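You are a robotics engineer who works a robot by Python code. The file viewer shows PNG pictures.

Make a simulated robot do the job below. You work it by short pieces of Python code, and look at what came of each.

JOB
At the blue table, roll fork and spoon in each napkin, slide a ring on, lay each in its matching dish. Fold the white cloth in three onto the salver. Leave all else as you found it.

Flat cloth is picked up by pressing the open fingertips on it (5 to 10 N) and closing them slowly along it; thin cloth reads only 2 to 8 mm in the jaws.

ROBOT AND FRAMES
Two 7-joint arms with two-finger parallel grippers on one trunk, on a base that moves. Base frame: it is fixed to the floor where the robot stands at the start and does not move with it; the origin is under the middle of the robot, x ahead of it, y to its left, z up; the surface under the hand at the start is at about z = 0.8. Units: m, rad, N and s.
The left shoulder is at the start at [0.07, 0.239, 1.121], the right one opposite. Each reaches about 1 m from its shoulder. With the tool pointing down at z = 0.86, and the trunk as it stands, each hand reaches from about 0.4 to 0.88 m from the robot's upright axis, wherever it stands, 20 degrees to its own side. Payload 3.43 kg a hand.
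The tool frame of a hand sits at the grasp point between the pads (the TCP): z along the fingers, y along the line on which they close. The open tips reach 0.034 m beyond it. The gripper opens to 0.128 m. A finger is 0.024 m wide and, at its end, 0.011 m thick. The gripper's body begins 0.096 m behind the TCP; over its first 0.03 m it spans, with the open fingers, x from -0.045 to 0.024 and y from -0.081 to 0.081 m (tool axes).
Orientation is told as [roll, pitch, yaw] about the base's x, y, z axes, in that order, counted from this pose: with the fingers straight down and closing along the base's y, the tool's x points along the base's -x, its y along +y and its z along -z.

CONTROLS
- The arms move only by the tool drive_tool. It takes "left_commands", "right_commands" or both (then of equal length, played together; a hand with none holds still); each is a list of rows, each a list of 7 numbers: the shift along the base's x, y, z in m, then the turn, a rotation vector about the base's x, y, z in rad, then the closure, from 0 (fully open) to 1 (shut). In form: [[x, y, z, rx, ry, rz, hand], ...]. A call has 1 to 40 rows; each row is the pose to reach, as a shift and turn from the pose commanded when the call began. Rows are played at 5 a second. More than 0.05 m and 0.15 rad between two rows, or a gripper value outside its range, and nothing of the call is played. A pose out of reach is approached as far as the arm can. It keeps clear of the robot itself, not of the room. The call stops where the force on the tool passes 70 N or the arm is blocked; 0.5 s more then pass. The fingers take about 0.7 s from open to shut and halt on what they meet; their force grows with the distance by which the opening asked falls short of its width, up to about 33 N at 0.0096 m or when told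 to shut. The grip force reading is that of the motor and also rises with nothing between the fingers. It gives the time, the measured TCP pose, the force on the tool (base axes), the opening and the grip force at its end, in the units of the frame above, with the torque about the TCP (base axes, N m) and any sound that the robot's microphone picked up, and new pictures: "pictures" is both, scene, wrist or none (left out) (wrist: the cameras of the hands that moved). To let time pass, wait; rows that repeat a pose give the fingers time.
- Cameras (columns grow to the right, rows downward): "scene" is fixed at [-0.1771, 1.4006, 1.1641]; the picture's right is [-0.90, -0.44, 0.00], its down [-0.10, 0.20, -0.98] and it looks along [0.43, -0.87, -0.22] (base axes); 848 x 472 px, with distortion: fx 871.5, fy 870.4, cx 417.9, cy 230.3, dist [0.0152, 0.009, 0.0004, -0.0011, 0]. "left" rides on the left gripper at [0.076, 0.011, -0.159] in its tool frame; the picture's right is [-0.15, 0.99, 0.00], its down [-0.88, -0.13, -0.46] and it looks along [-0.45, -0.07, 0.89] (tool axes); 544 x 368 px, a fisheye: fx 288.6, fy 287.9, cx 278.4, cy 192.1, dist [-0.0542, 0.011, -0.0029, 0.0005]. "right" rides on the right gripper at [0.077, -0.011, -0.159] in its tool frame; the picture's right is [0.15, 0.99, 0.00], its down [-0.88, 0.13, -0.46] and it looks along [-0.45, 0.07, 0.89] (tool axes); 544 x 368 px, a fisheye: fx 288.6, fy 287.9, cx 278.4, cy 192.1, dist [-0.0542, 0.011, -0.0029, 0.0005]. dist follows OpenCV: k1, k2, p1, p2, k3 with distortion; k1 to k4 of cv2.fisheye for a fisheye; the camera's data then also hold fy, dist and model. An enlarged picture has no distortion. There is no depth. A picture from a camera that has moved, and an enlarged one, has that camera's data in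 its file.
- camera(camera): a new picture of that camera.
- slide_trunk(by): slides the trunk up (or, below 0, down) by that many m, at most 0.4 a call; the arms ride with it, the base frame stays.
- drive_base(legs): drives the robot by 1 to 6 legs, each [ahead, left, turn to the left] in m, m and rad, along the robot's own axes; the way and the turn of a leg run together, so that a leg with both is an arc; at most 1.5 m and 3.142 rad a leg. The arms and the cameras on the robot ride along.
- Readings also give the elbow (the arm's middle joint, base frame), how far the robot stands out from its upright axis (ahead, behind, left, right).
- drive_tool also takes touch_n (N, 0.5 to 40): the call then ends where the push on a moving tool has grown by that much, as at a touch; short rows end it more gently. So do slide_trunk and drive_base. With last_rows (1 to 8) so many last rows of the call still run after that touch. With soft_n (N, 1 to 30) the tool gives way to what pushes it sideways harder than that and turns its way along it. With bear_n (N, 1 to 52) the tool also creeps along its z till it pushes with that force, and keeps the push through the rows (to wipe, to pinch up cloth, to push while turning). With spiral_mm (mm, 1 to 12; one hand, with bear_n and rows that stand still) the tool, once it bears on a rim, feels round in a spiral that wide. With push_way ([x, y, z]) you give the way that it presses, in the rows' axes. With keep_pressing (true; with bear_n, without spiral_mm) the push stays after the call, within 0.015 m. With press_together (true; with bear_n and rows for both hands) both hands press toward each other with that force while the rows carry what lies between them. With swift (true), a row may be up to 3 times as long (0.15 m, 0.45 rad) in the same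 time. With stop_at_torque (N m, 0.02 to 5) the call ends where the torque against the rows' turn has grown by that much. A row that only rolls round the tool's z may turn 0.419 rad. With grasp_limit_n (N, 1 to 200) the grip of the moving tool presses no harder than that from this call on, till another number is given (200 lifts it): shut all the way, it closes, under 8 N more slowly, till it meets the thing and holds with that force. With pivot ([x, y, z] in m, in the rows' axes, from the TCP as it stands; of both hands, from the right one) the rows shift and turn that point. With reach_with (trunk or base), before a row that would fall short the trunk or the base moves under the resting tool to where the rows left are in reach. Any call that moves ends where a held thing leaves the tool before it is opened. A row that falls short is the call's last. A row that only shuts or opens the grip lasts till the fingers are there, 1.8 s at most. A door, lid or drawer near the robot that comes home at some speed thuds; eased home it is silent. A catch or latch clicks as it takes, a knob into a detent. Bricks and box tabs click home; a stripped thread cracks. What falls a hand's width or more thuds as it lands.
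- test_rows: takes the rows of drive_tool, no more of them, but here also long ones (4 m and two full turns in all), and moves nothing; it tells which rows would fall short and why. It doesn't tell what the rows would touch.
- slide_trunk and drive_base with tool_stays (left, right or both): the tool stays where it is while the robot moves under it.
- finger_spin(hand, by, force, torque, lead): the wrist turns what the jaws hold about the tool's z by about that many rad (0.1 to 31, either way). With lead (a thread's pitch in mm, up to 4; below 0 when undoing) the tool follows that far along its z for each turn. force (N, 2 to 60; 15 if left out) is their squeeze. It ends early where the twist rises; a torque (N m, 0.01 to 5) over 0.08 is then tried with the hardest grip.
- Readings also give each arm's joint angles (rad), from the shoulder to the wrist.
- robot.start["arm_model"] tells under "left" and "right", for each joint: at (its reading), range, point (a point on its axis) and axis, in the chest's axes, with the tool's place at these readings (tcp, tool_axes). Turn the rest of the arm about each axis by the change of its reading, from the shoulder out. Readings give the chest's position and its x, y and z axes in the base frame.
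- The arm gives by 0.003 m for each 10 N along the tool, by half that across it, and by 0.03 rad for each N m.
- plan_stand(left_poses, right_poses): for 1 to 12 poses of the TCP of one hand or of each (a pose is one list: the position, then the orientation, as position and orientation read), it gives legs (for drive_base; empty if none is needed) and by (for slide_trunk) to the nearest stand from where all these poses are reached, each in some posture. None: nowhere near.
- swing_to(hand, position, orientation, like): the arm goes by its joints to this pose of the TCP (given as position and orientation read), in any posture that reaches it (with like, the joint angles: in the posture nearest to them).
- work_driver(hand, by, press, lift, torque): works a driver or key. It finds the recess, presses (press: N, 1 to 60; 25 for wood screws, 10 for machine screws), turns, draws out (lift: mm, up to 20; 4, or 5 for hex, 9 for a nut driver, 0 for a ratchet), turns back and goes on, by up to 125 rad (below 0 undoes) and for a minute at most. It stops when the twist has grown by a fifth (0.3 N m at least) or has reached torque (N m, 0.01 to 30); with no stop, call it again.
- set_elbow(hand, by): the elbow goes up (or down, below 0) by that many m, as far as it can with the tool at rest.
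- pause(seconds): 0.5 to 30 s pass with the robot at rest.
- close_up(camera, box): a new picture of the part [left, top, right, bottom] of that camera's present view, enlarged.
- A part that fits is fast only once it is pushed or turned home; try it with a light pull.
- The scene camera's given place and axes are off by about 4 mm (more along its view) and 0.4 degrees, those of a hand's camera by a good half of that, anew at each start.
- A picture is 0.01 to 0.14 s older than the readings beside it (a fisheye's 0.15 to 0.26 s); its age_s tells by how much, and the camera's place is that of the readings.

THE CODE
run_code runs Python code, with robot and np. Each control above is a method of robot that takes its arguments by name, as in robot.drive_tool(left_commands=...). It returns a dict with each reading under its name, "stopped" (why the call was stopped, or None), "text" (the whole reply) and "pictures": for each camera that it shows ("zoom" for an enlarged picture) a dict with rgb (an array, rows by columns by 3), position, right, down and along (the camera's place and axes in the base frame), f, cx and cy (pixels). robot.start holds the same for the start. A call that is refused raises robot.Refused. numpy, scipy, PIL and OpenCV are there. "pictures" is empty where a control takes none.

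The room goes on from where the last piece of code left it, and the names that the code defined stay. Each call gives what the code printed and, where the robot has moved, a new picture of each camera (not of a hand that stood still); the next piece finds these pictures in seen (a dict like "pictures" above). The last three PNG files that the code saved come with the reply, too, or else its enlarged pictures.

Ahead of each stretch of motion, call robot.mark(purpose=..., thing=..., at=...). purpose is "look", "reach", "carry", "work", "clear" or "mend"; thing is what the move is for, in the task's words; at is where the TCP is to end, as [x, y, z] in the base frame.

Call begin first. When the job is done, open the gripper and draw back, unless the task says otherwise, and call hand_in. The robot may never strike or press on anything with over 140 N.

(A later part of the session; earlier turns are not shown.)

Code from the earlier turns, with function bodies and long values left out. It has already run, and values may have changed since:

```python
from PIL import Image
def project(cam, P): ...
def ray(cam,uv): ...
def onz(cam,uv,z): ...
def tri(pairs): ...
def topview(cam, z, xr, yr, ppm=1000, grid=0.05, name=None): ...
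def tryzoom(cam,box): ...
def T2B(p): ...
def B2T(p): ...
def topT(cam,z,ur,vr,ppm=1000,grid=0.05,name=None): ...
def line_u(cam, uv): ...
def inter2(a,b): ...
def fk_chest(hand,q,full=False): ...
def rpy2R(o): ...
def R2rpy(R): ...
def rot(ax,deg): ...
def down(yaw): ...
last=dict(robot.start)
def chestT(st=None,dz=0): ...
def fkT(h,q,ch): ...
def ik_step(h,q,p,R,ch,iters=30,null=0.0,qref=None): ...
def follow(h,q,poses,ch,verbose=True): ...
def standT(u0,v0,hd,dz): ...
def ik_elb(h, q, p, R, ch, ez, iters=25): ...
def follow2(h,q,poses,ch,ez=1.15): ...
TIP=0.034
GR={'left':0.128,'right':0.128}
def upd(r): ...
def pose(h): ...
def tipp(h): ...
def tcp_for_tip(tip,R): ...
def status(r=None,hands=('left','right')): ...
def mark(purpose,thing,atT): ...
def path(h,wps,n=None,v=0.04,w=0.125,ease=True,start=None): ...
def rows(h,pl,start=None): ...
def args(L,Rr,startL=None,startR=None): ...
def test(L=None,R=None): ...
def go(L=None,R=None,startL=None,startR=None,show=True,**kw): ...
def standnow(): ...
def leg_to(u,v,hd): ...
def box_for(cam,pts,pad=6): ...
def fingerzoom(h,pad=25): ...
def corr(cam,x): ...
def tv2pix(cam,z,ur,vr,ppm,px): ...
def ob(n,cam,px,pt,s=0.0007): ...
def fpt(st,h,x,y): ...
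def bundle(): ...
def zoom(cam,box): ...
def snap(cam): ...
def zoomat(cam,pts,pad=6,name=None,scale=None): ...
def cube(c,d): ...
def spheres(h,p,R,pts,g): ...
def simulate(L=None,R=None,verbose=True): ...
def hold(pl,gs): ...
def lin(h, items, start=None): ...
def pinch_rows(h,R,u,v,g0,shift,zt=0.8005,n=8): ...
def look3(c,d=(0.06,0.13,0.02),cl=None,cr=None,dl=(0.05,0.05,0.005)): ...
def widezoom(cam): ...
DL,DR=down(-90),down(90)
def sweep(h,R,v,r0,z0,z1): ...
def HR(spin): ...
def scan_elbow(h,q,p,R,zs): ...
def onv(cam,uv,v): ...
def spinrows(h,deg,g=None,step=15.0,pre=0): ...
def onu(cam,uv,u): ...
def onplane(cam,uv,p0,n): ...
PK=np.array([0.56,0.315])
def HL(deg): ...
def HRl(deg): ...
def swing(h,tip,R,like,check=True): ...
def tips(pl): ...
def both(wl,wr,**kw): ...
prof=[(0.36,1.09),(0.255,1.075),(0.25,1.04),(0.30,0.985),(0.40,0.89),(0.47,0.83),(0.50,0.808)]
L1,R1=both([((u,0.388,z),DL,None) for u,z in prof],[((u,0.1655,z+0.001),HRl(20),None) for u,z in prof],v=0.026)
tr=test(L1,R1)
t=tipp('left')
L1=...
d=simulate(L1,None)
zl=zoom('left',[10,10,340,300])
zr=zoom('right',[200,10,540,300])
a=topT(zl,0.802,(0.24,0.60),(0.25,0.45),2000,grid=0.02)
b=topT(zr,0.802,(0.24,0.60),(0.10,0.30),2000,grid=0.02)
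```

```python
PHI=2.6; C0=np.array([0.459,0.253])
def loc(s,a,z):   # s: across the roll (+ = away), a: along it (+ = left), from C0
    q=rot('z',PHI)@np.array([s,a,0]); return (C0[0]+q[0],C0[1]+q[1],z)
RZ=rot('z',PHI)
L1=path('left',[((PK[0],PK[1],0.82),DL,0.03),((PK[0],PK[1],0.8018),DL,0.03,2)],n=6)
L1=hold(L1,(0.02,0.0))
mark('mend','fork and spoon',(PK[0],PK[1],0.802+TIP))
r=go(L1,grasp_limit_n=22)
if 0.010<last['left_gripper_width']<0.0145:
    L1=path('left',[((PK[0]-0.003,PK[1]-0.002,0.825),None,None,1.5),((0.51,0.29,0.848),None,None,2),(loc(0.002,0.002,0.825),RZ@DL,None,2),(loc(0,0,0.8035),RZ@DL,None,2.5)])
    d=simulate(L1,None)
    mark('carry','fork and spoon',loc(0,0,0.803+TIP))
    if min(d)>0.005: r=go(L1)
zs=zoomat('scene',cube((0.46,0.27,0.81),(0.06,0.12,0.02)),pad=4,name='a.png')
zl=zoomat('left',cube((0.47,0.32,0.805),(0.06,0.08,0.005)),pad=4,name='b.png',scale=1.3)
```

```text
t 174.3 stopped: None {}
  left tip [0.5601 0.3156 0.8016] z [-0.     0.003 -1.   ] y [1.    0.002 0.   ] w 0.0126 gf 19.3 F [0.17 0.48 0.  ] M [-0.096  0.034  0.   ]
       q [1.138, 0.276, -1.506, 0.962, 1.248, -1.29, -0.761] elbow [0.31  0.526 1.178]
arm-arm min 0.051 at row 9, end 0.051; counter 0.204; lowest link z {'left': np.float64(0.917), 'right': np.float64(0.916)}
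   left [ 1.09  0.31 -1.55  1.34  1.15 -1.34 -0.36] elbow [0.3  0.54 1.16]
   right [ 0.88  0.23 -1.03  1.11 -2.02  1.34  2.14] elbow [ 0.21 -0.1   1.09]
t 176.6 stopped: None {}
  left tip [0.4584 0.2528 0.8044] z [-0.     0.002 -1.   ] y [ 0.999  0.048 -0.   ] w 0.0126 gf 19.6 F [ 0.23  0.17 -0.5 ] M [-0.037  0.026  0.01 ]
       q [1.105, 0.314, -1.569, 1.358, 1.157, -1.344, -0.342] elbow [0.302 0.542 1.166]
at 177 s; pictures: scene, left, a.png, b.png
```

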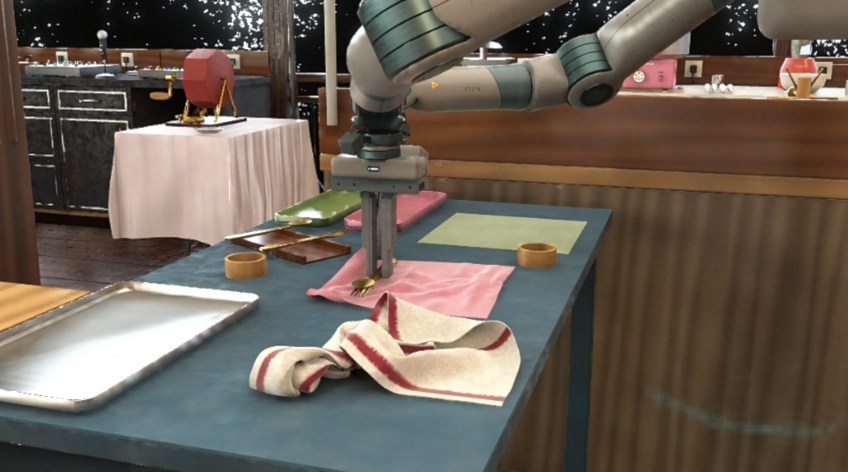

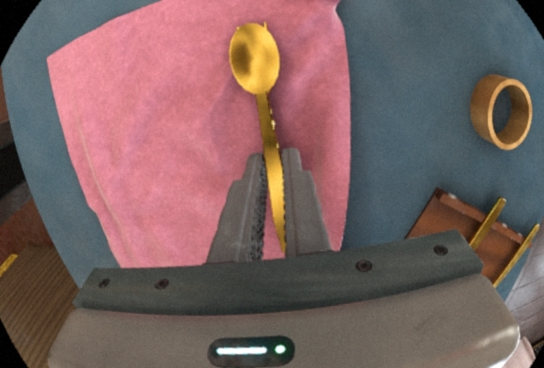

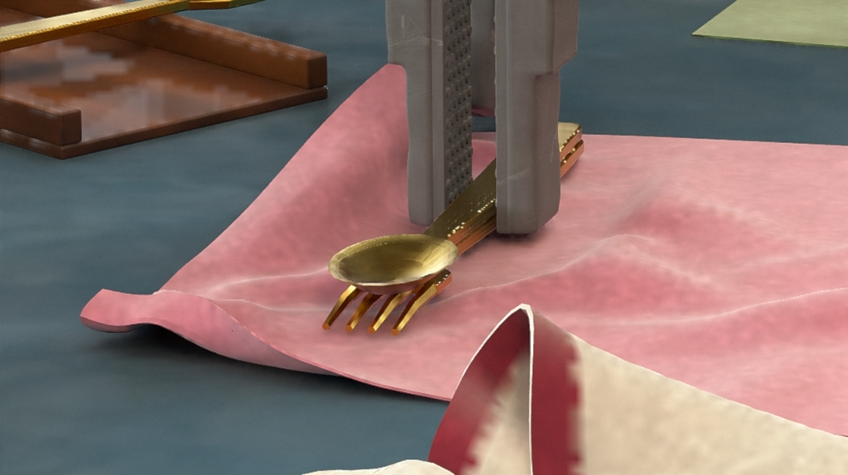

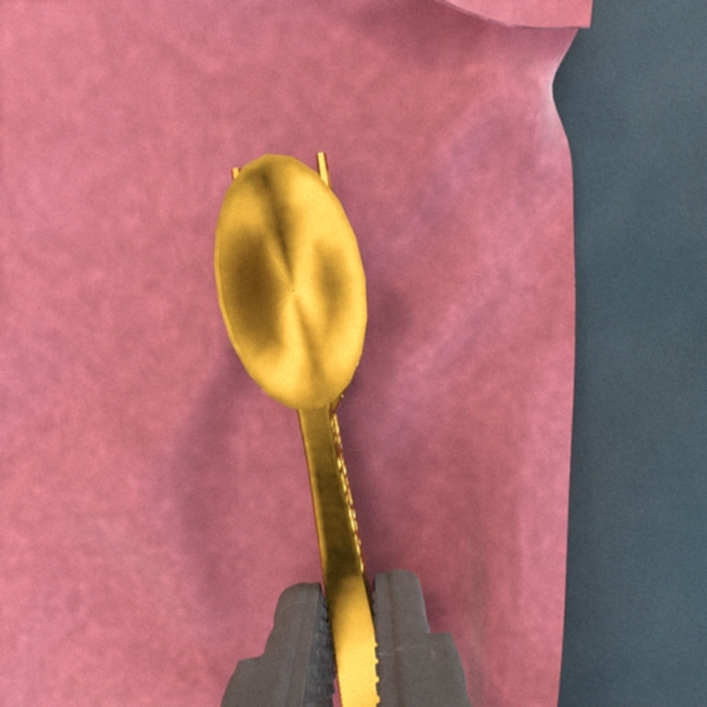

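```python
RL=RZ@DL
u_,v_=0.5025,0.366
L1=path('left',[(loc(0,0,0.8028),RL,None,1),(loc(0,0,0.8030),RL,0.026,2),(loc(0.002,0.003,0.83),RL,0.028,1.5),((0.495,0.34,0.84),RL,0.022),((u_,v_,0.82),RL,0.022,1.5),((u_,v_,0.806),RL,0.022,1.5)],v=0.035)
mark('reach','pink napkin',(u_,v_,0.801+TIP))
r=go(L1,show=False)
L1=pinch_rows('left',RL,u_,v_,0.022,(-0.004,0),n=5)
r=go(L1,bear_n=6,grasp_limit_n=12)
zs=zoomat('scene',cube((0.47,0.28,0.81),(0.06,0.12,0.02)),pad=4,name='a.png')
zl=zoomat('left',cube((0.48,0.35,0.805),(0.06,0.06,0.005)),pad=4,name='b.png',scale=1.3)
```

```text
t 183.7 stopped: None {}
  left tip [0.5    0.3655 0.8023] z [ 0.009 -0.003 -1.   ] y [0.999 0.044 0.009] w 0.0004 gf 33.1 F [0.98 0.46 5.9 ] M [-0.037 -0.116 -0.01 ]
       q [1.108, 0.489, -1.541, 1.33, 1.203, -1.286, -0.55] elbow [0.288 0.615 1.178]
at 184 s; pictures: scene, left, a.png, b.png
```

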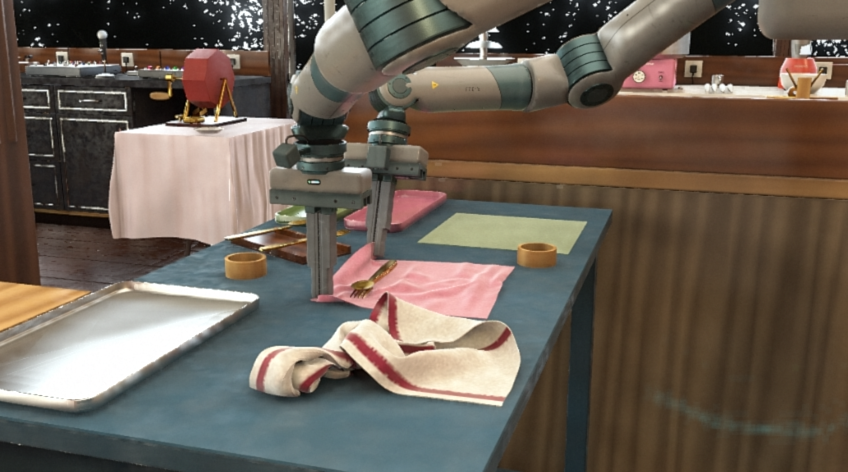

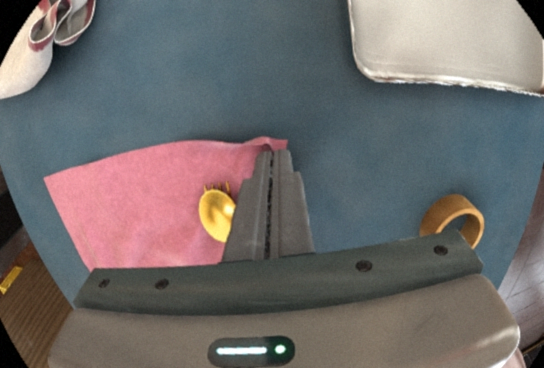

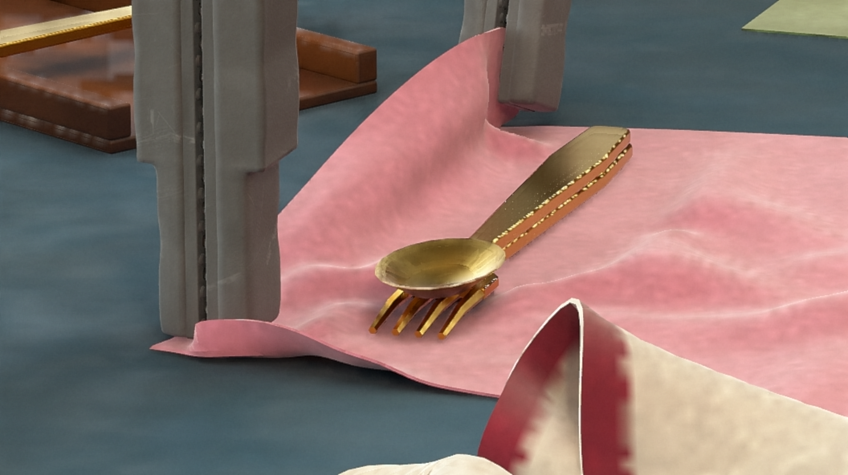

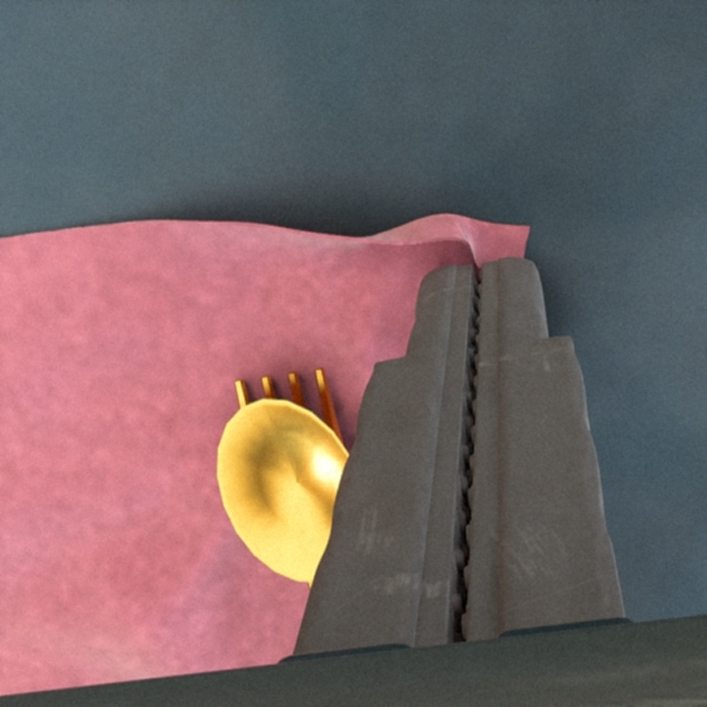

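```python
def tiltf(R,deg): return rot(RZ@np.array([0,1,0]),-deg)@R     # + : hand toward the robot
RR_=HRl(20)
L1,R1=both([((0.497,0.365,0.815),RL,None),((0.482,0.3645,0.832),tiltf(RL,5),None),((0.462,0.364,0.838),tiltf(RL,14),None),((0.446,0.363,0.832),tiltf(RL,22),None),((0.438,0.363,0.822),tiltf(RL,28),None)],
           [((0.497,0.165,0.818),RR_,None),((0.485,0.165,0.831),tiltf(RR_,7),None),((0.468,0.165,0.835),tiltf(RR_,18),None),((0.454,0.165,0.828),tiltf(RR_,28),None),((0.447,0.165,0.817),tiltf(RR_,35),None)],w=0.075)
d=simulate(L1,R1); tr=test(L1,R1)
if min(d)>0.01 and 'every row' in tr['text']:
    mark('work','pink napkin',L1[-1][0])
    r=go(L1,R1)
    Z=look3((0.45,0.27,0.82),cl=(0.45,0.34,0.815),cr=(0.46,0.19,0.815),dl=(0.05,0.06,0.01))
```

```text
arm-arm min 0.158 at row 6, end 0.159; counter 0.105; lowest link z {'left': np.float64(0.89), 'right': np.float64(0.864)}
   left [ 1.    0.64 -1.65  1.91  0.48 -1.33  0.04] elbow [0.24 0.68 1.15]
   right [ 0.57  0.48 -1.1   1.77 -2.7   0.96  2.49] elbow [ 0.09 -0.2   1.03]
TEST 10 10 every row is in reach
t 187.0 stopped: None {}
  left tip [0.4359 0.363  0.8186] z [ 0.459  0.027 -0.888] y [0.887 0.037 0.46 ] w 0.0004 gf 33.2 F [ 1.3 -1.5 -0.6] M [0.239 0.117 0.12 ]
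       q [1.002, 0.637, -1.662, 1.916, 0.487, -1.346, 0.047] elbow [0.245 0.675 1.154]
  right tip [0.4478 0.1652 0.8168] z [ 0.537  0.364 -0.761] y [-0.819  0.01  -0.573] w 0.0019 gf 16.2 F [0.19 0.58 1.1 ] M [-0.172  0.136  0.   ]
       q [0.529, 0.464, -1.026, 1.777, -2.704, 0.993, 2.44] elbow [ 0.077 -0.187  1.019]
at 187 s; pictures: scene, right, left, a.png, b.png, c.png
```

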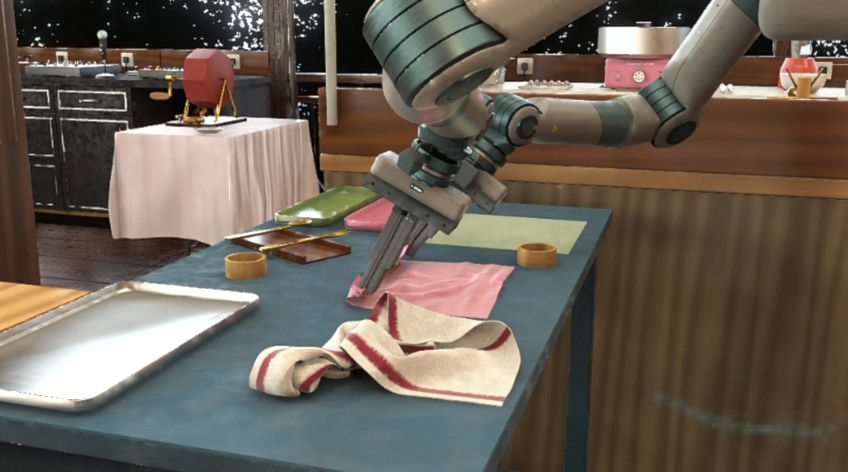

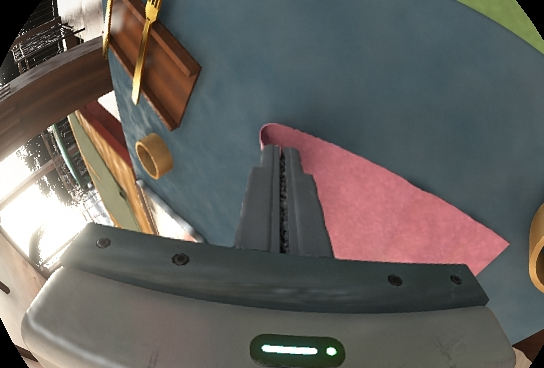

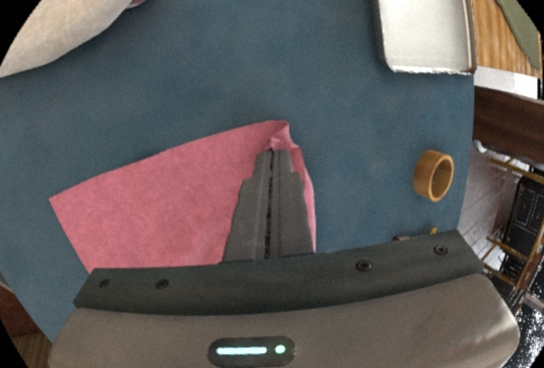

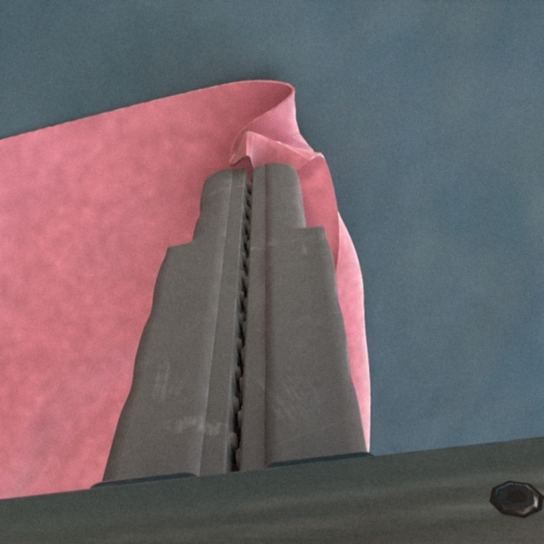

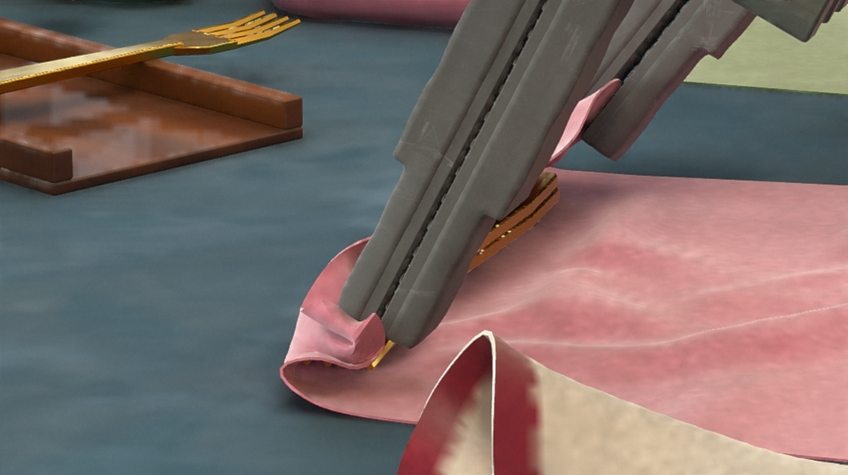

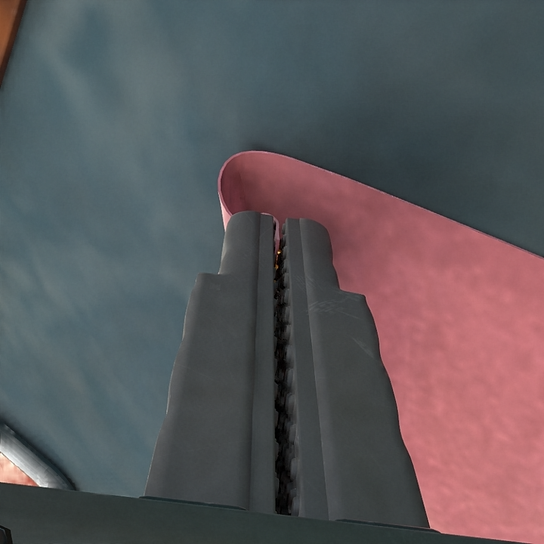

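```python
L1,R1=both([((0.4335,0.364,0.813),tiltf(RL,25),0.0),((0.430,0.364,0.813),tiltf(RL,18),0.012,2),((0.418,0.364,0.810),tiltf(RL,8),0.016),((0.408,0.364,0.808),RL,0.018),((0.40,0.364,0.822),RL,0.022,1.5),((0.385,0.36,0.85),RL,0.03,1.5)],
           [((0.443,0.165,0.8135),tiltf(RR_,31),0.0),((0.438,0.165,0.8145),tiltf(RR_,23),0.012,2),((0.424,0.165,0.812),tiltf(RR_,11),0.016),((0.41,0.166,0.809),RZ@HRl(15),0.018),((0.402,0.167,0.824),RZ@HRl(12),0.022,1.5),((0.39,0.17,0.85),RZ@HRl(8),0.03,1.5)],w=0.11)
d=simulate(L1,R1); tr=test(L1,R1)
if min(d)>0.01 and 'every row' in tr['text']:
    mark('work','pink napkin',L1[-1][0])
    r=go(L1,R1)
    Z=look3((0.45,0.27,0.82),cl=(0.44,0.34,0.815),cr=(0.44,0.19,0.815),dl=(0.05,0.06,0.01))
```

```text
arm-arm min 0.121 at row 11, end 0.121; counter 0.116; lowest link z {'left': np.float64(0.887), 'right': np.float64(0.867)}
   left [ 1.13  0.63 -1.59  1.8   1.15 -1.38 -0.22] elbow [0.27 0.67 1.2 ]
   right [ 0.79  0.29 -1.06  1.61 -2.23  1.67  2.49] elbow [ 0.18 -0.13  1.07]
TEST 12 12 every row is in reach
t 190.0 stopped: None {}
  left tip [0.3853 0.3606 0.8498] z [ 0.003 -0.005 -1.   ] y [0.999 0.046 0.003] w 0.0281 gf 0.0 F [ 0.07  0.49 -0.2 ] M [-0.09   0.003  0.   ]
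       q [1.11, 0.635, -1.567, 1.824, 1.133, -1.4, -0.211] elbow [0.266 0.672 1.191]
  right tip [0.39   0.1704 0.8499] z [-0.009  0.135 -0.991] y [-0.999 -0.043  0.003] w 0.0307 gf 0.0 F [ 0.45 -0.37  0.2 ] M [0.033 0.086 0.03 ]
       q [0.836, 0.316, -1.126, 1.63, -2.185, 1.628, 2.539] elbow [ 0.186 -0.135  1.084]
at 190 s; pictures: scene, right, left, a.png, b.png, c.png
```

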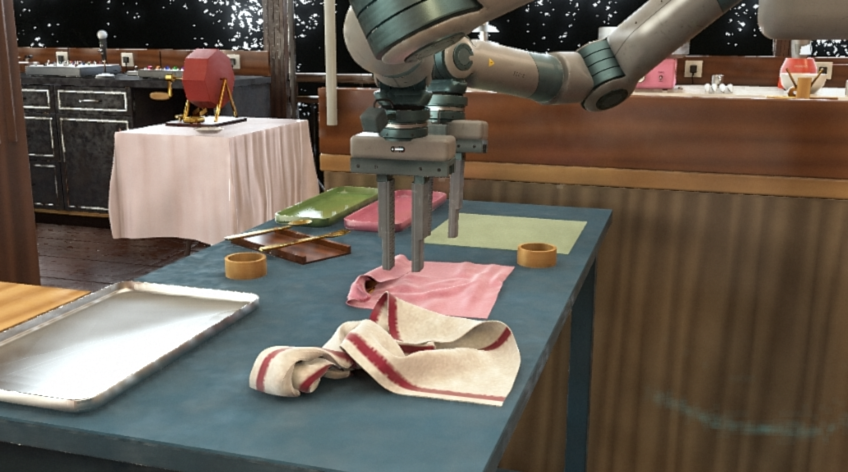

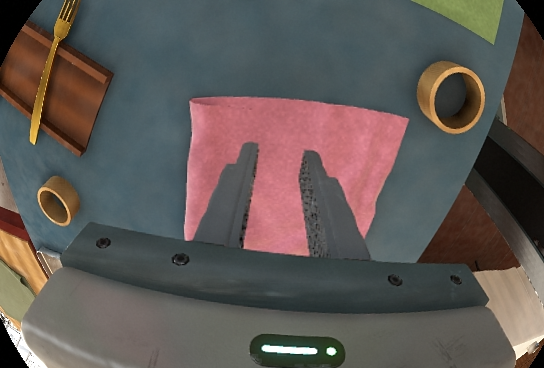

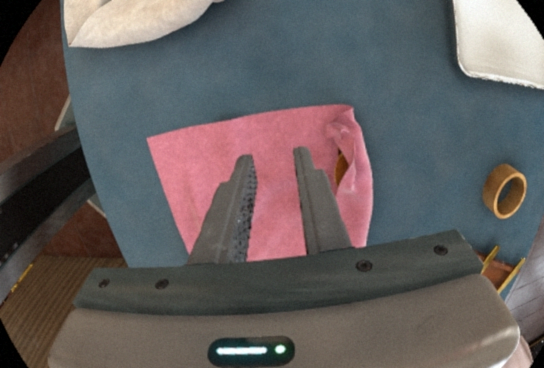

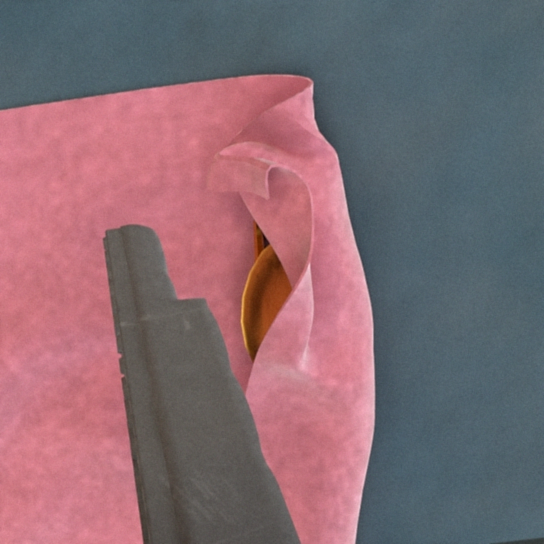

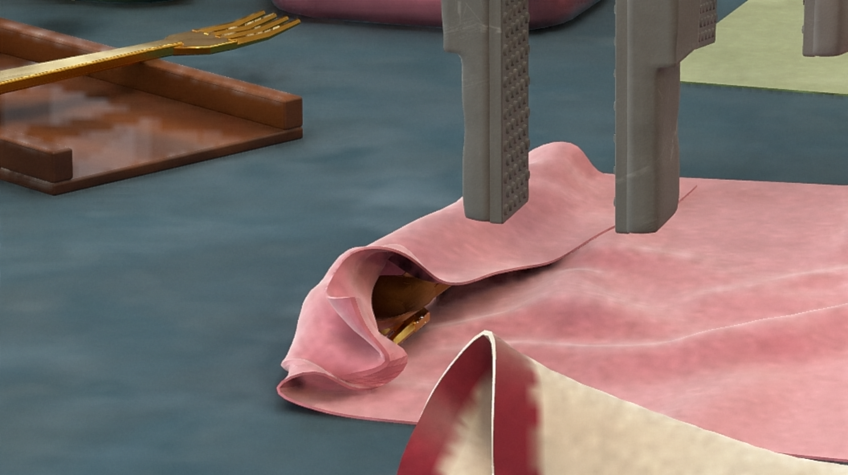

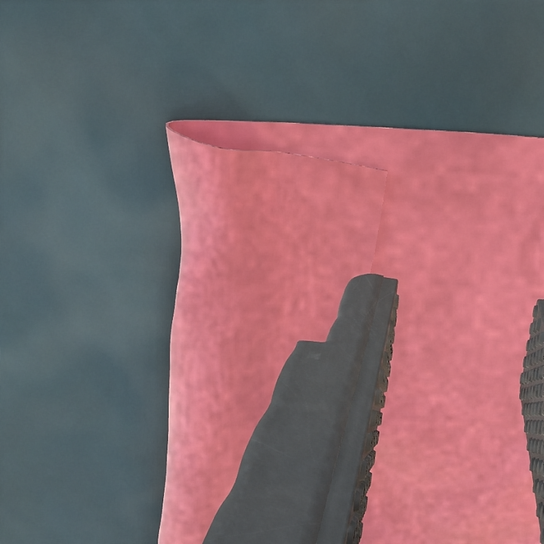

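```python
def tops(z,ur,vl,vr,ppm=2000,name='b.png',pad=4):
    out=[];Zs={}
    for h,vv in (('left',vl),('right',vr)):
        if vv is None: continue
        zz=zoomat(h,[(u,v,z) for u in np.linspace(*ur,3) for v in np.linspace(*vv,3)],pad=pad); Zs[h]=zz
        out.append(topT(zz,z,ur,vv,ppm,grid=0.02))
    Image.fromarray(np.hstack(out)).save(name); return Zs
Zt=tops(0.804,(0.25,0.51),(0.25,0.42),(0.11,0.28),3000)
```

```text
at 190 s; pictures: b.png
```

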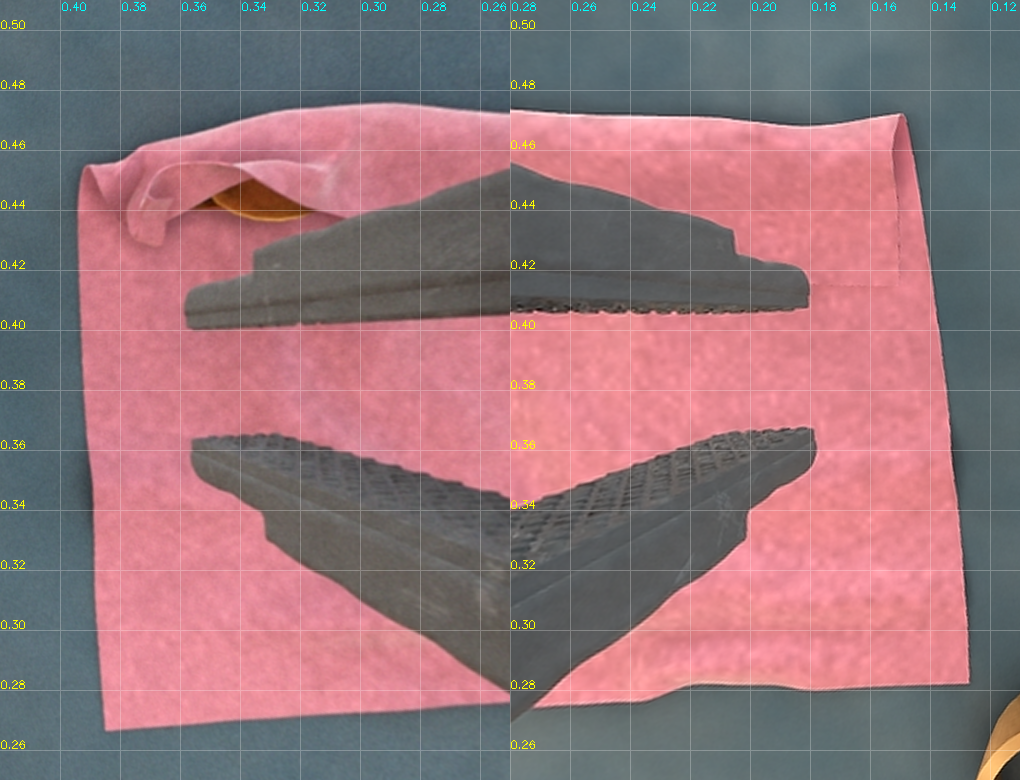

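```python
RRv=RZ@HRl(3)
pL=(0.289,0.337); pR=(0.299,0.185); G0=0.024
L1,R1=both([((0.31,0.342,0.838),RL,G0),((pL[0],pL[1],0.816),RL,G0,1.5),((pL[0],pL[1],0.806),RL,G0,1)],[((0.32,0.183,0.838),RRv,G0),((pR[0],pR[1],0.816),RZ@DR,G0,1.5),((pR[0],pR[1],0.806),RZ@DR,G0,1)],v=0.03)
d=simulate(L1,R1); tr=test(L1,R1)
if min(d)>0.01 and 'every row' in tr['text']:
    mark('reach','pink napkin',(pL[0],pL[1],0.801+TIP))
    r=go(L1,R1,show=False)
    L1=pinch_rows('left',RL,*pL,G0,(0,0),n=5); R1=pinch_rows('right',RZ@DR,*pR,G0,(0,0),n=5)
    mark('work','pink napkin',(pL[0],pL[1],0.801+TIP))
    r=go(L1,R1,bear_n=6,grasp_limit_n=12)
    Zt=tops(0.804,(0.25,0.51),(0.27,0.42),(0.11,0.26),3000)
    zs=zoomat('scene',cube((0.37,0.27,0.81),(0.11,0.12,0.02)),pad=4,name='a.png')
```

```text
arm-arm min 0.052 at row 5, end 0.052; counter 0.171; lowest link z {'left': np.float64(0.92), 'right': np.float64(0.92)}
   left [ 0.99  0.61 -1.64  1.98  0.97 -1.41  0.  ] elbow [0.25 0.66 1.15]
   right [ 0.7   0.28 -1.22  1.78 -2.38  1.75  2.71] elbow [ 0.15 -0.12  1.04]
TEST 7 7 every row is in reach
t 196.1 stopped: None {}
  left tip [0.2898 0.3366 0.8017] z [-0.002 -0.005 -1.   ] y [ 0.999  0.041 -0.002] w 0.0019 gf 13.9 F [-0.11  0.62  4.6 ] M [-0.125 -0.022  0.   ]
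       q [0.986, 0.611, -1.642, 1.981, 0.962, -1.401, 0.0] elbow [0.246 0.665 1.147]
  right tip [0.299  0.1852 0.8008] z [-0.002 -0.004 -1.   ] y [-0.999 -0.045  0.002] w 0.0015 gf 13.8 F [ 0.31 -0.65  4.8 ] M [0.012 0.079 0.04 ]
       q [0.726, 0.29, -1.26, 1.778, -2.361, 1.721, 2.733] elbow [ 0.154 -0.121  1.046]
at 196 s; pictures: scene, right, left, b.png, a.png
```

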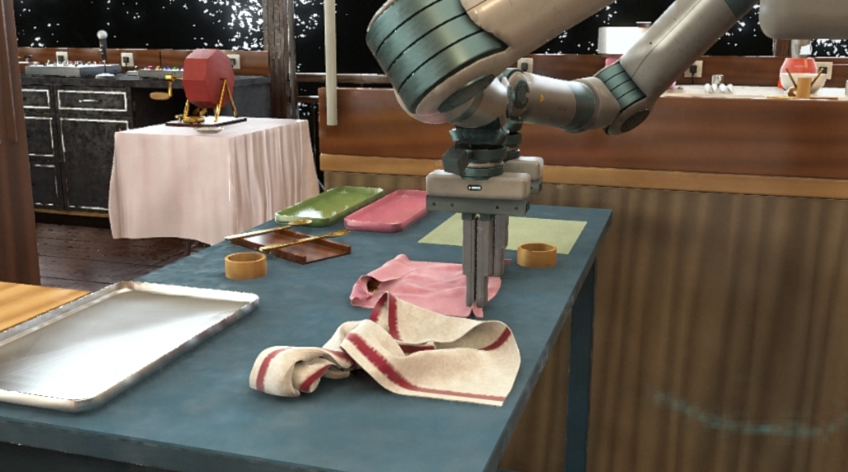

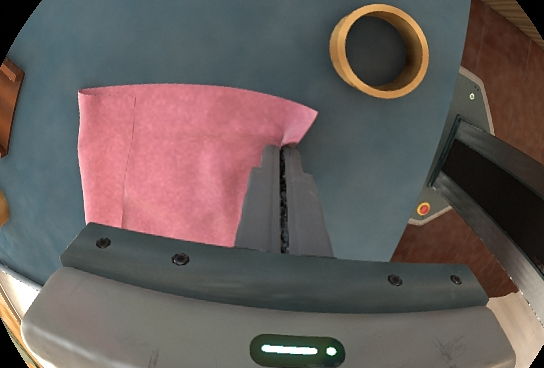

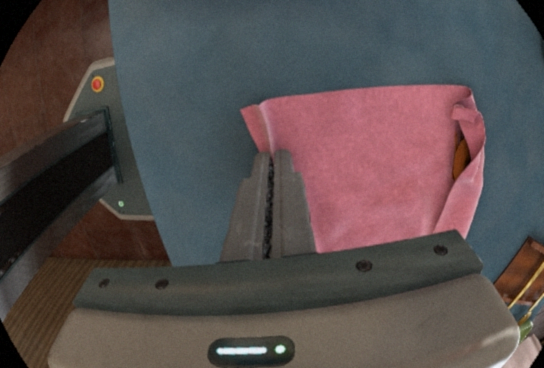

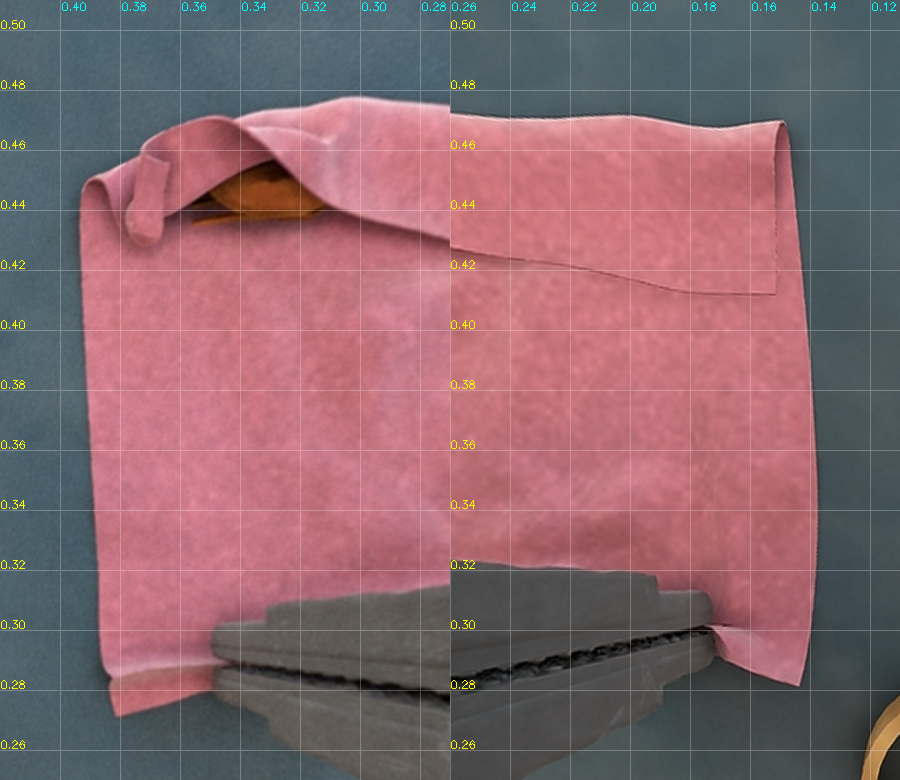

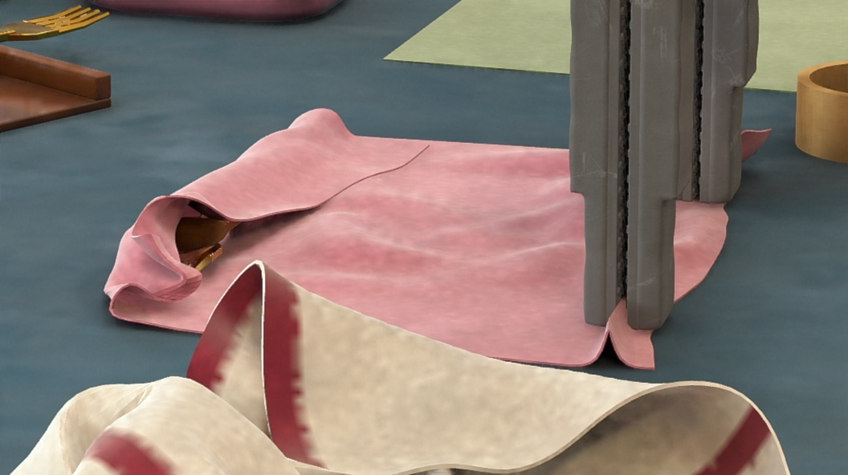

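```python
import inspect
status()
```

```text
t 196.1 stopped: None {}
  left tip [0.2898 0.3366 0.8017] z [-0.002 -0.005 -1.   ] y [ 0.999  0.041 -0.002] w 0.0019 gf 13.9 F [-0.11  0.62  4.6 ] M [-0.125 -0.022  0.   ]
       q [0.986, 0.611, -1.642, 1.981, 0.962, -1.401, 0.0] elbow [0.246 0.665 1.147]
  right tip [0.299  0.1852 0.8008] z [-0.002 -0.004 -1.   ] y [-0.999 -0.045  0.002] w 0.0015 gf 13.8 F [ 0.31 -0.65  4.8 ] M [0.012 0.079 0.04 ]
       q [0.726, 0.29, -1.26, 1.778, -2.361, 1.721, 2.733] elbow [ 0.154 -0.121  1.046]
at 196 s; pictures: none, as the robot has not moved
```

```python
Image.fromarray(snap('scene')['rgb']).save('a.png')
Image.fromarray(np.hstack([snap('left')['rgb'],snap('right')['rgb']])).save('b.png')
z=zoomat('scene',cube((0.40,0.26,0.82),(0.14,0.16,0.03)),name='c.png')
```

```text
at 196 s; pictures: a.png, b.png, c.png
```

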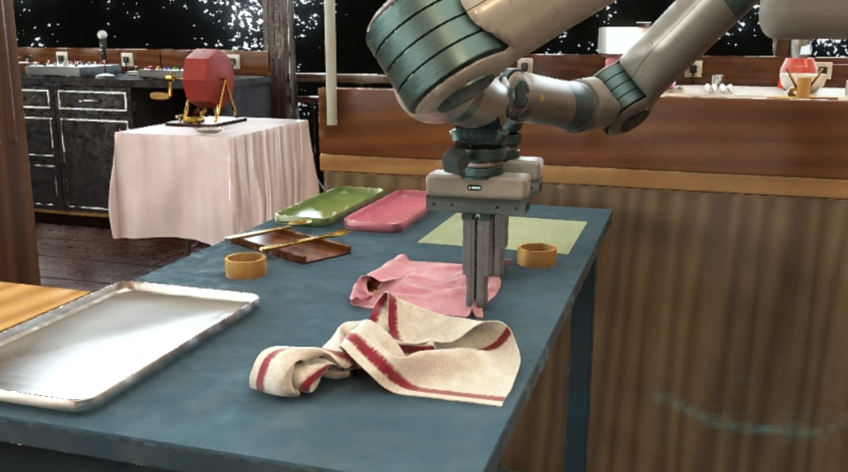

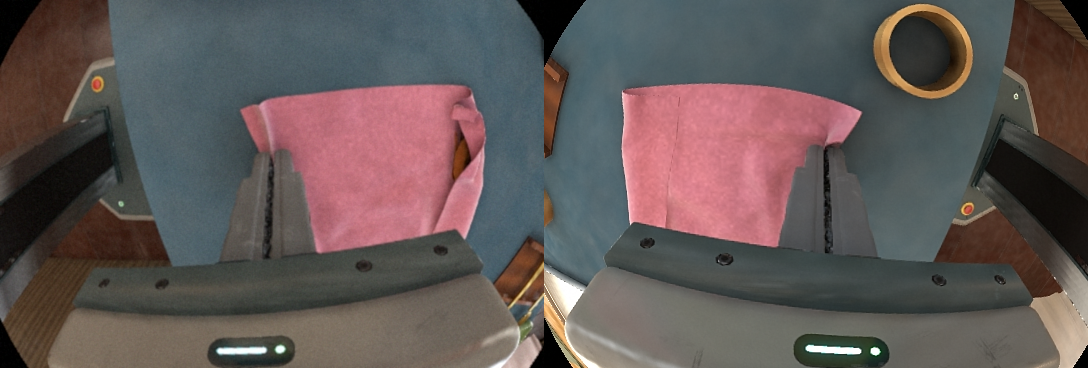

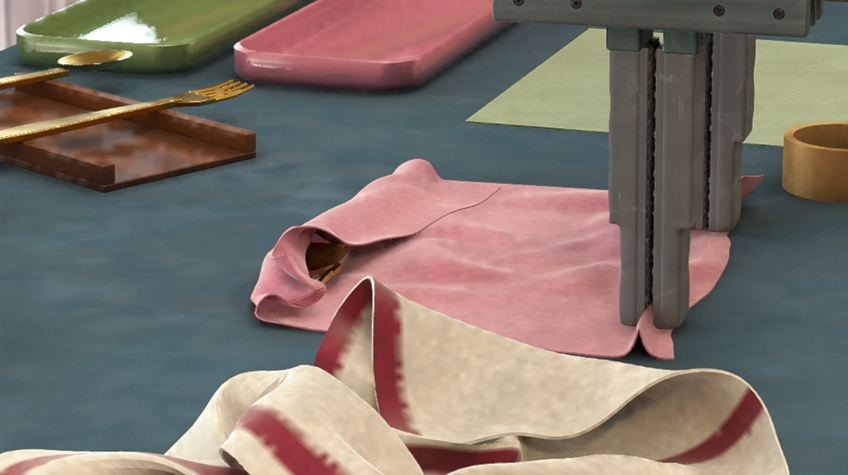

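```python
tl=tipp('left'); tr=tipp('right'); sd=RZ@np.array([1,0,0.])
def arcw(t0,pts): return [((t0[0]+sd[0]*ds,t0[1]+sd[1]*ds,z),None,None) for ds,z in pts]
pl_=[(0.02,0.838),(0.07,0.895),(0.145,0.922),(0.21,0.905),(0.245,0.872)]
pr_=[(a*0.98,z) for a,z in pl_]
wl=arcw(tl,pl_); wr=arcw(tr,pr_)
wl=[(w[0],RZ@DL,0.0) for w in wl]; wr=[(w[0],RZ@DR,0.0) for w in wr]
print(GR)
L,R=both(wl,wr,v=0.025)
print(np.round(np.linalg.norm(tips(L)-tips(R),axis=1),4))
print(np.round(tips(L)[-1],3),np.round(tips(R)[-1],3))
r=test(L,R); d=simulate(L,R)
```

```text
{'left': 0.0, 'right': 0.0}
[0.1517 0.1517 0.1517 0.1517 0.1517 0.1517 0.1517 0.1517 0.1517 0.1517 0.1517 0.1517 0.1517 0.1517]
[0.535 0.348 0.872] [0.539 0.196 0.872]
TEST 14 14 every row is in reach
arm-arm min 0.052 at row 7, end 0.052; counter 0.185; lowest link z {'left': np.float64(0.925), 'right': np.float64(0.924)}
   left [ 1.22  0.44 -1.53  1.25  1.3  -1.37 -0.6 ] elbow [0.31 0.59 1.22]
   right [ 1.13  0.   -1.28  0.88 -2.09  1.5   2.26] elbow [ 0.27 -0.01  1.18]
at 196 s; pictures: scene
```

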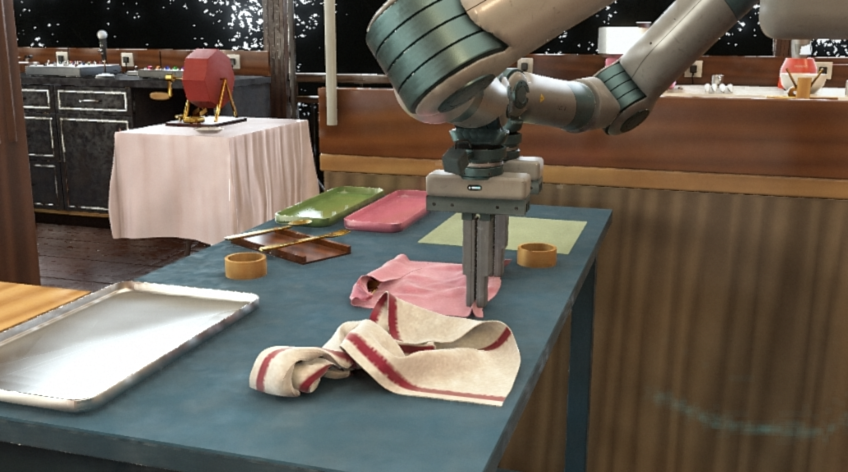

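```python
mark('work','pink napkin',tips(L)[-1]+np.array([0,0,TIP]))
r=go(L,R)
Z=look3((0.47,0.27,0.83),d=(0.10,0.15,0.04),cl=(0.47,0.37,0.82),cr=(0.47,0.16,0.82),dl=(0.09,0.05,0.02))
```

```text
t 199.5 stopped: None {}
  left tip [0.5343 0.3488 0.8693] z [ 0.002  0.004 -1.   ] y [0.999 0.048 0.002] w 0.0019 gf 14.2 F [ 0.16  1.09 -0.4 ] M [-0.198  0.029 -0.02 ]
       q [1.203, 0.443, -1.496, 1.281, 1.265, -1.395, -0.581] elbow [0.309 0.596 1.211]
  right tip [0.5386 0.1961 0.8696] z [ 0.003  0.    -1.   ] y [-0.999 -0.043 -0.003] w 0.0015 gf 13.9 F [ 0.1  -0.01  0.5 ] M [-0.004  0.041  0.03 ]
       q [1.075, 0.003, -1.147, 0.929, -2.215, 1.567, 2.253] elbow [ 0.263 -0.008  1.162]
at 199 s; pictures: scene, right, left, a.png, b.png, c.png
```

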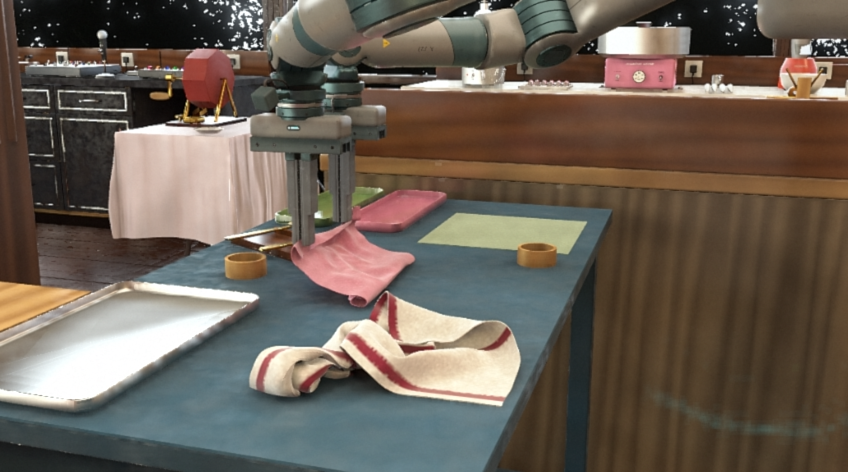

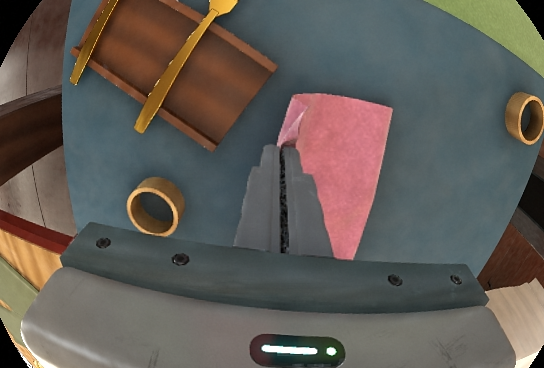

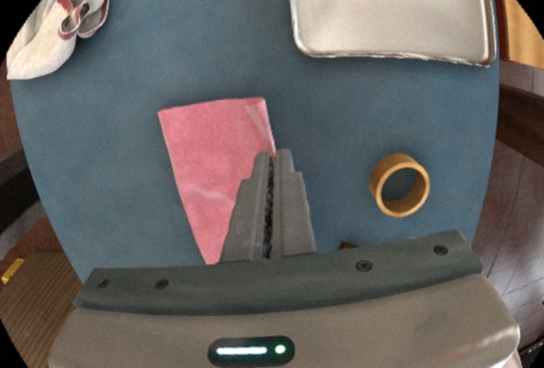

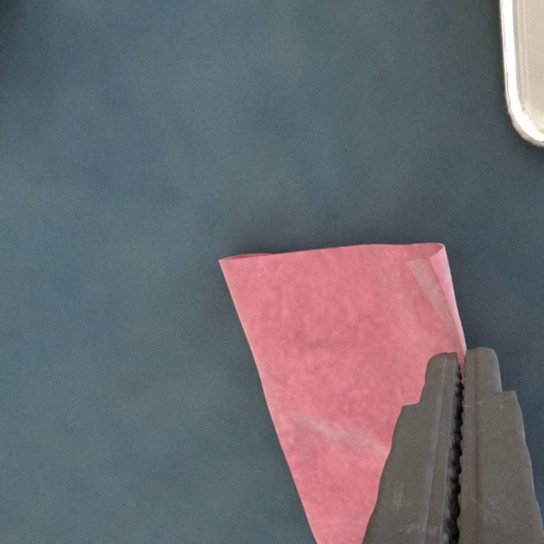

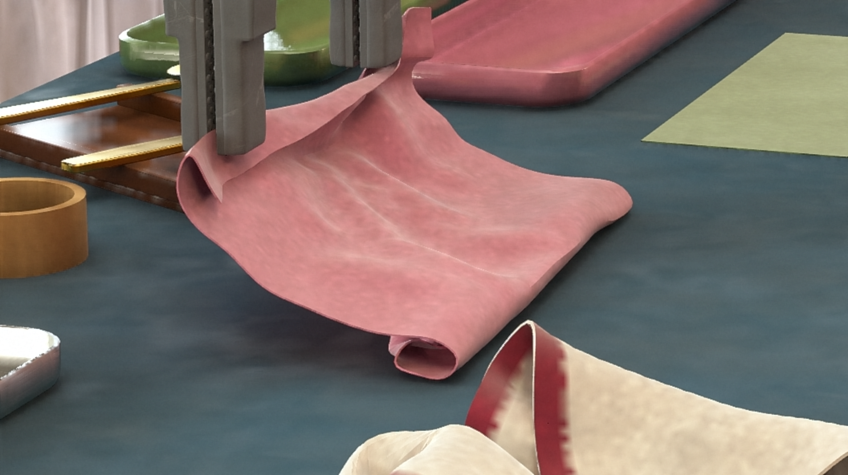

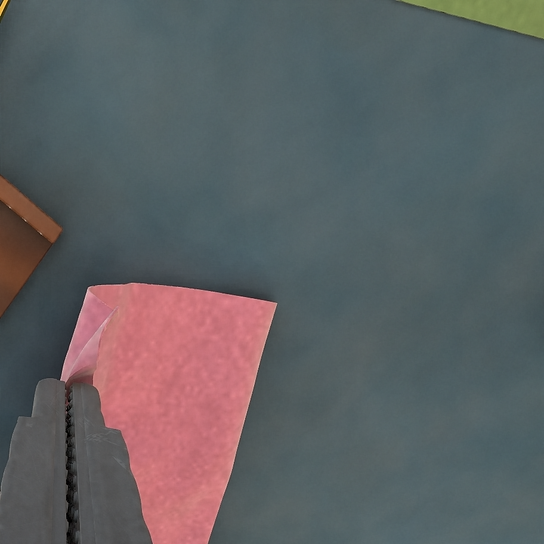

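```python
Zs=tops(0.808,(0.36,0.62),(0.22,0.44),(0.08,0.30),ppm=2000,name='a.png')
# draw the projected pair axis and grid on the scene zoom
z=zoomat('scene',cube((0.47,0.27,0.83),(0.10,0.15,0.04)))
im=z['rgb'].copy()
def pT(cam,p): return project(cam,T2B(np.array(p,float)))
```

```text
at 199 s; pictures: a.png
```

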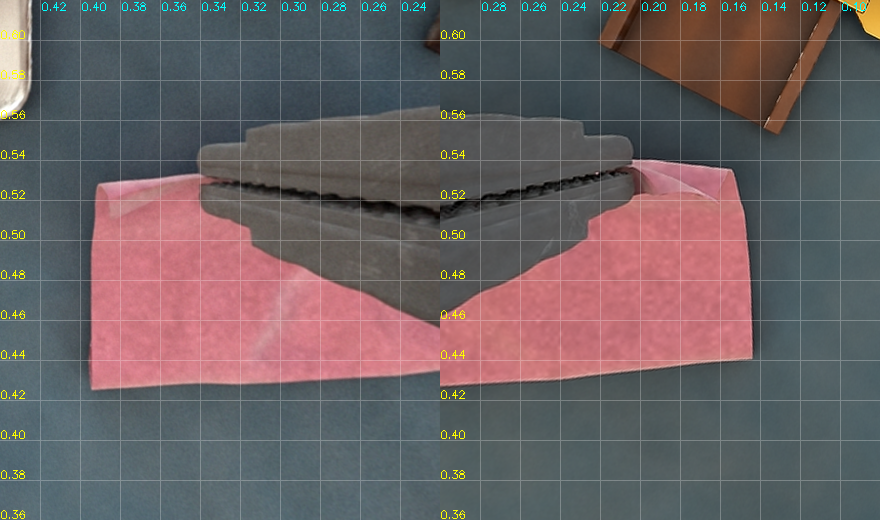

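```python
am=robot.start['arm_model']
print([np.round(j['range'],2) for j in am['right']['joints']] if isinstance(am['right'],dict) and 'joints' in am['right'] else am['right'])
ch=chestT()
q=np.array(last['right_joint angles'])
for spin in (-90,0,90,180,270):
    R_=HR(spin); p=tcp_for_tip((0.50,0.33,1.01),R_)
    q0=q.copy(); q0[6]=np.clip(q[6]-np.radians(spin+90),-3,3)
    qq,ep,er,pts=ik_step('right',q0,p,R_,ch,100)
    print(spin,np.round(qq,2),round(ep,4),round(er,3),'elbow',np.round(pts[3],2),'x axis',np.round(R_[:,0],2))
```

```text
{'at': [1.8216, 0.04643, -1.48178, 1.45002, -1.33326, 1.69506, -1.70938], 'range': [[-1.15192, 2.96706], [-0.40143, 2.56563], [-2.56563, 2.56563], [0.03491, 2.51327], [-2.86234, 2.86234], [-2.00713, 2.00713], [-3.00197, 3.00197]], 'point': [[0.066, -0.1659, 0.0002], [0.066, -0.2421, 0.0], [0.1903, -0.2481, 0.0323], [0.4809, -0.2297, 0.1109], [0.5271, -0.1294, 0.1326], [0.5589, 0.0953, 0.1622], [0.5591, 0.0956, 0.1072]], 'axis': [[0.0, -1.0, -0.0023], [0.2515, 0.0023, -0.9678], [0.9668, -0.047, 0.2512], [-0.2545, -0.0911, 0.9628], [0.1386, 0.9818, 0.1296], [-0.9901, 0.1403, -0.004], [0.0047, 0.005, -1.0]], 'slides': [False, False, False, False, False, False, False], 'tcp': [0.56, 0.0965, -0.0738], 'tool_axes': [[-1.0, 0.0022, -0.0047], [0.0022, 1.0, 0.005], [0.0047, 0.005, -1.0]]}
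-90 [ 0.72 -0.4   0.62  0.96 -2.3   1.85  3.  ] 0.0216 0.039 elbow [0.18 0.12 1.07] x axis [-1. -0.  0.]
0 [ 0.64 -0.12 -0.14  0.96 -1.59  1.48  1.6 ] 0.0 0.0 elbow [0.16 0.03 1.03] x axis [-0. -0. -1.]
90 [ 0.64 -0.12 -0.14  0.95 -1.59  1.48  0.03] 0.0 0.0 elbow [0.16 0.03 1.03] x axis [ 1. -0. -0.]
180 [ 0.64 -0.13 -0.11  0.96 -1.61  1.49 -1.54] 0.0 0.0 elbow [0.16 0.03 1.03] x axis [ 0. -0.  1.]
270 [ 0.64 -0.11 -0.16  0.96 -1.57  1.47 -3.  ] 0.0001 0.105 elbow [0.16 0.02 1.03] x axis [-1. -0.  0.]
at 199 s; pictures: none, as the robot has not moved
```

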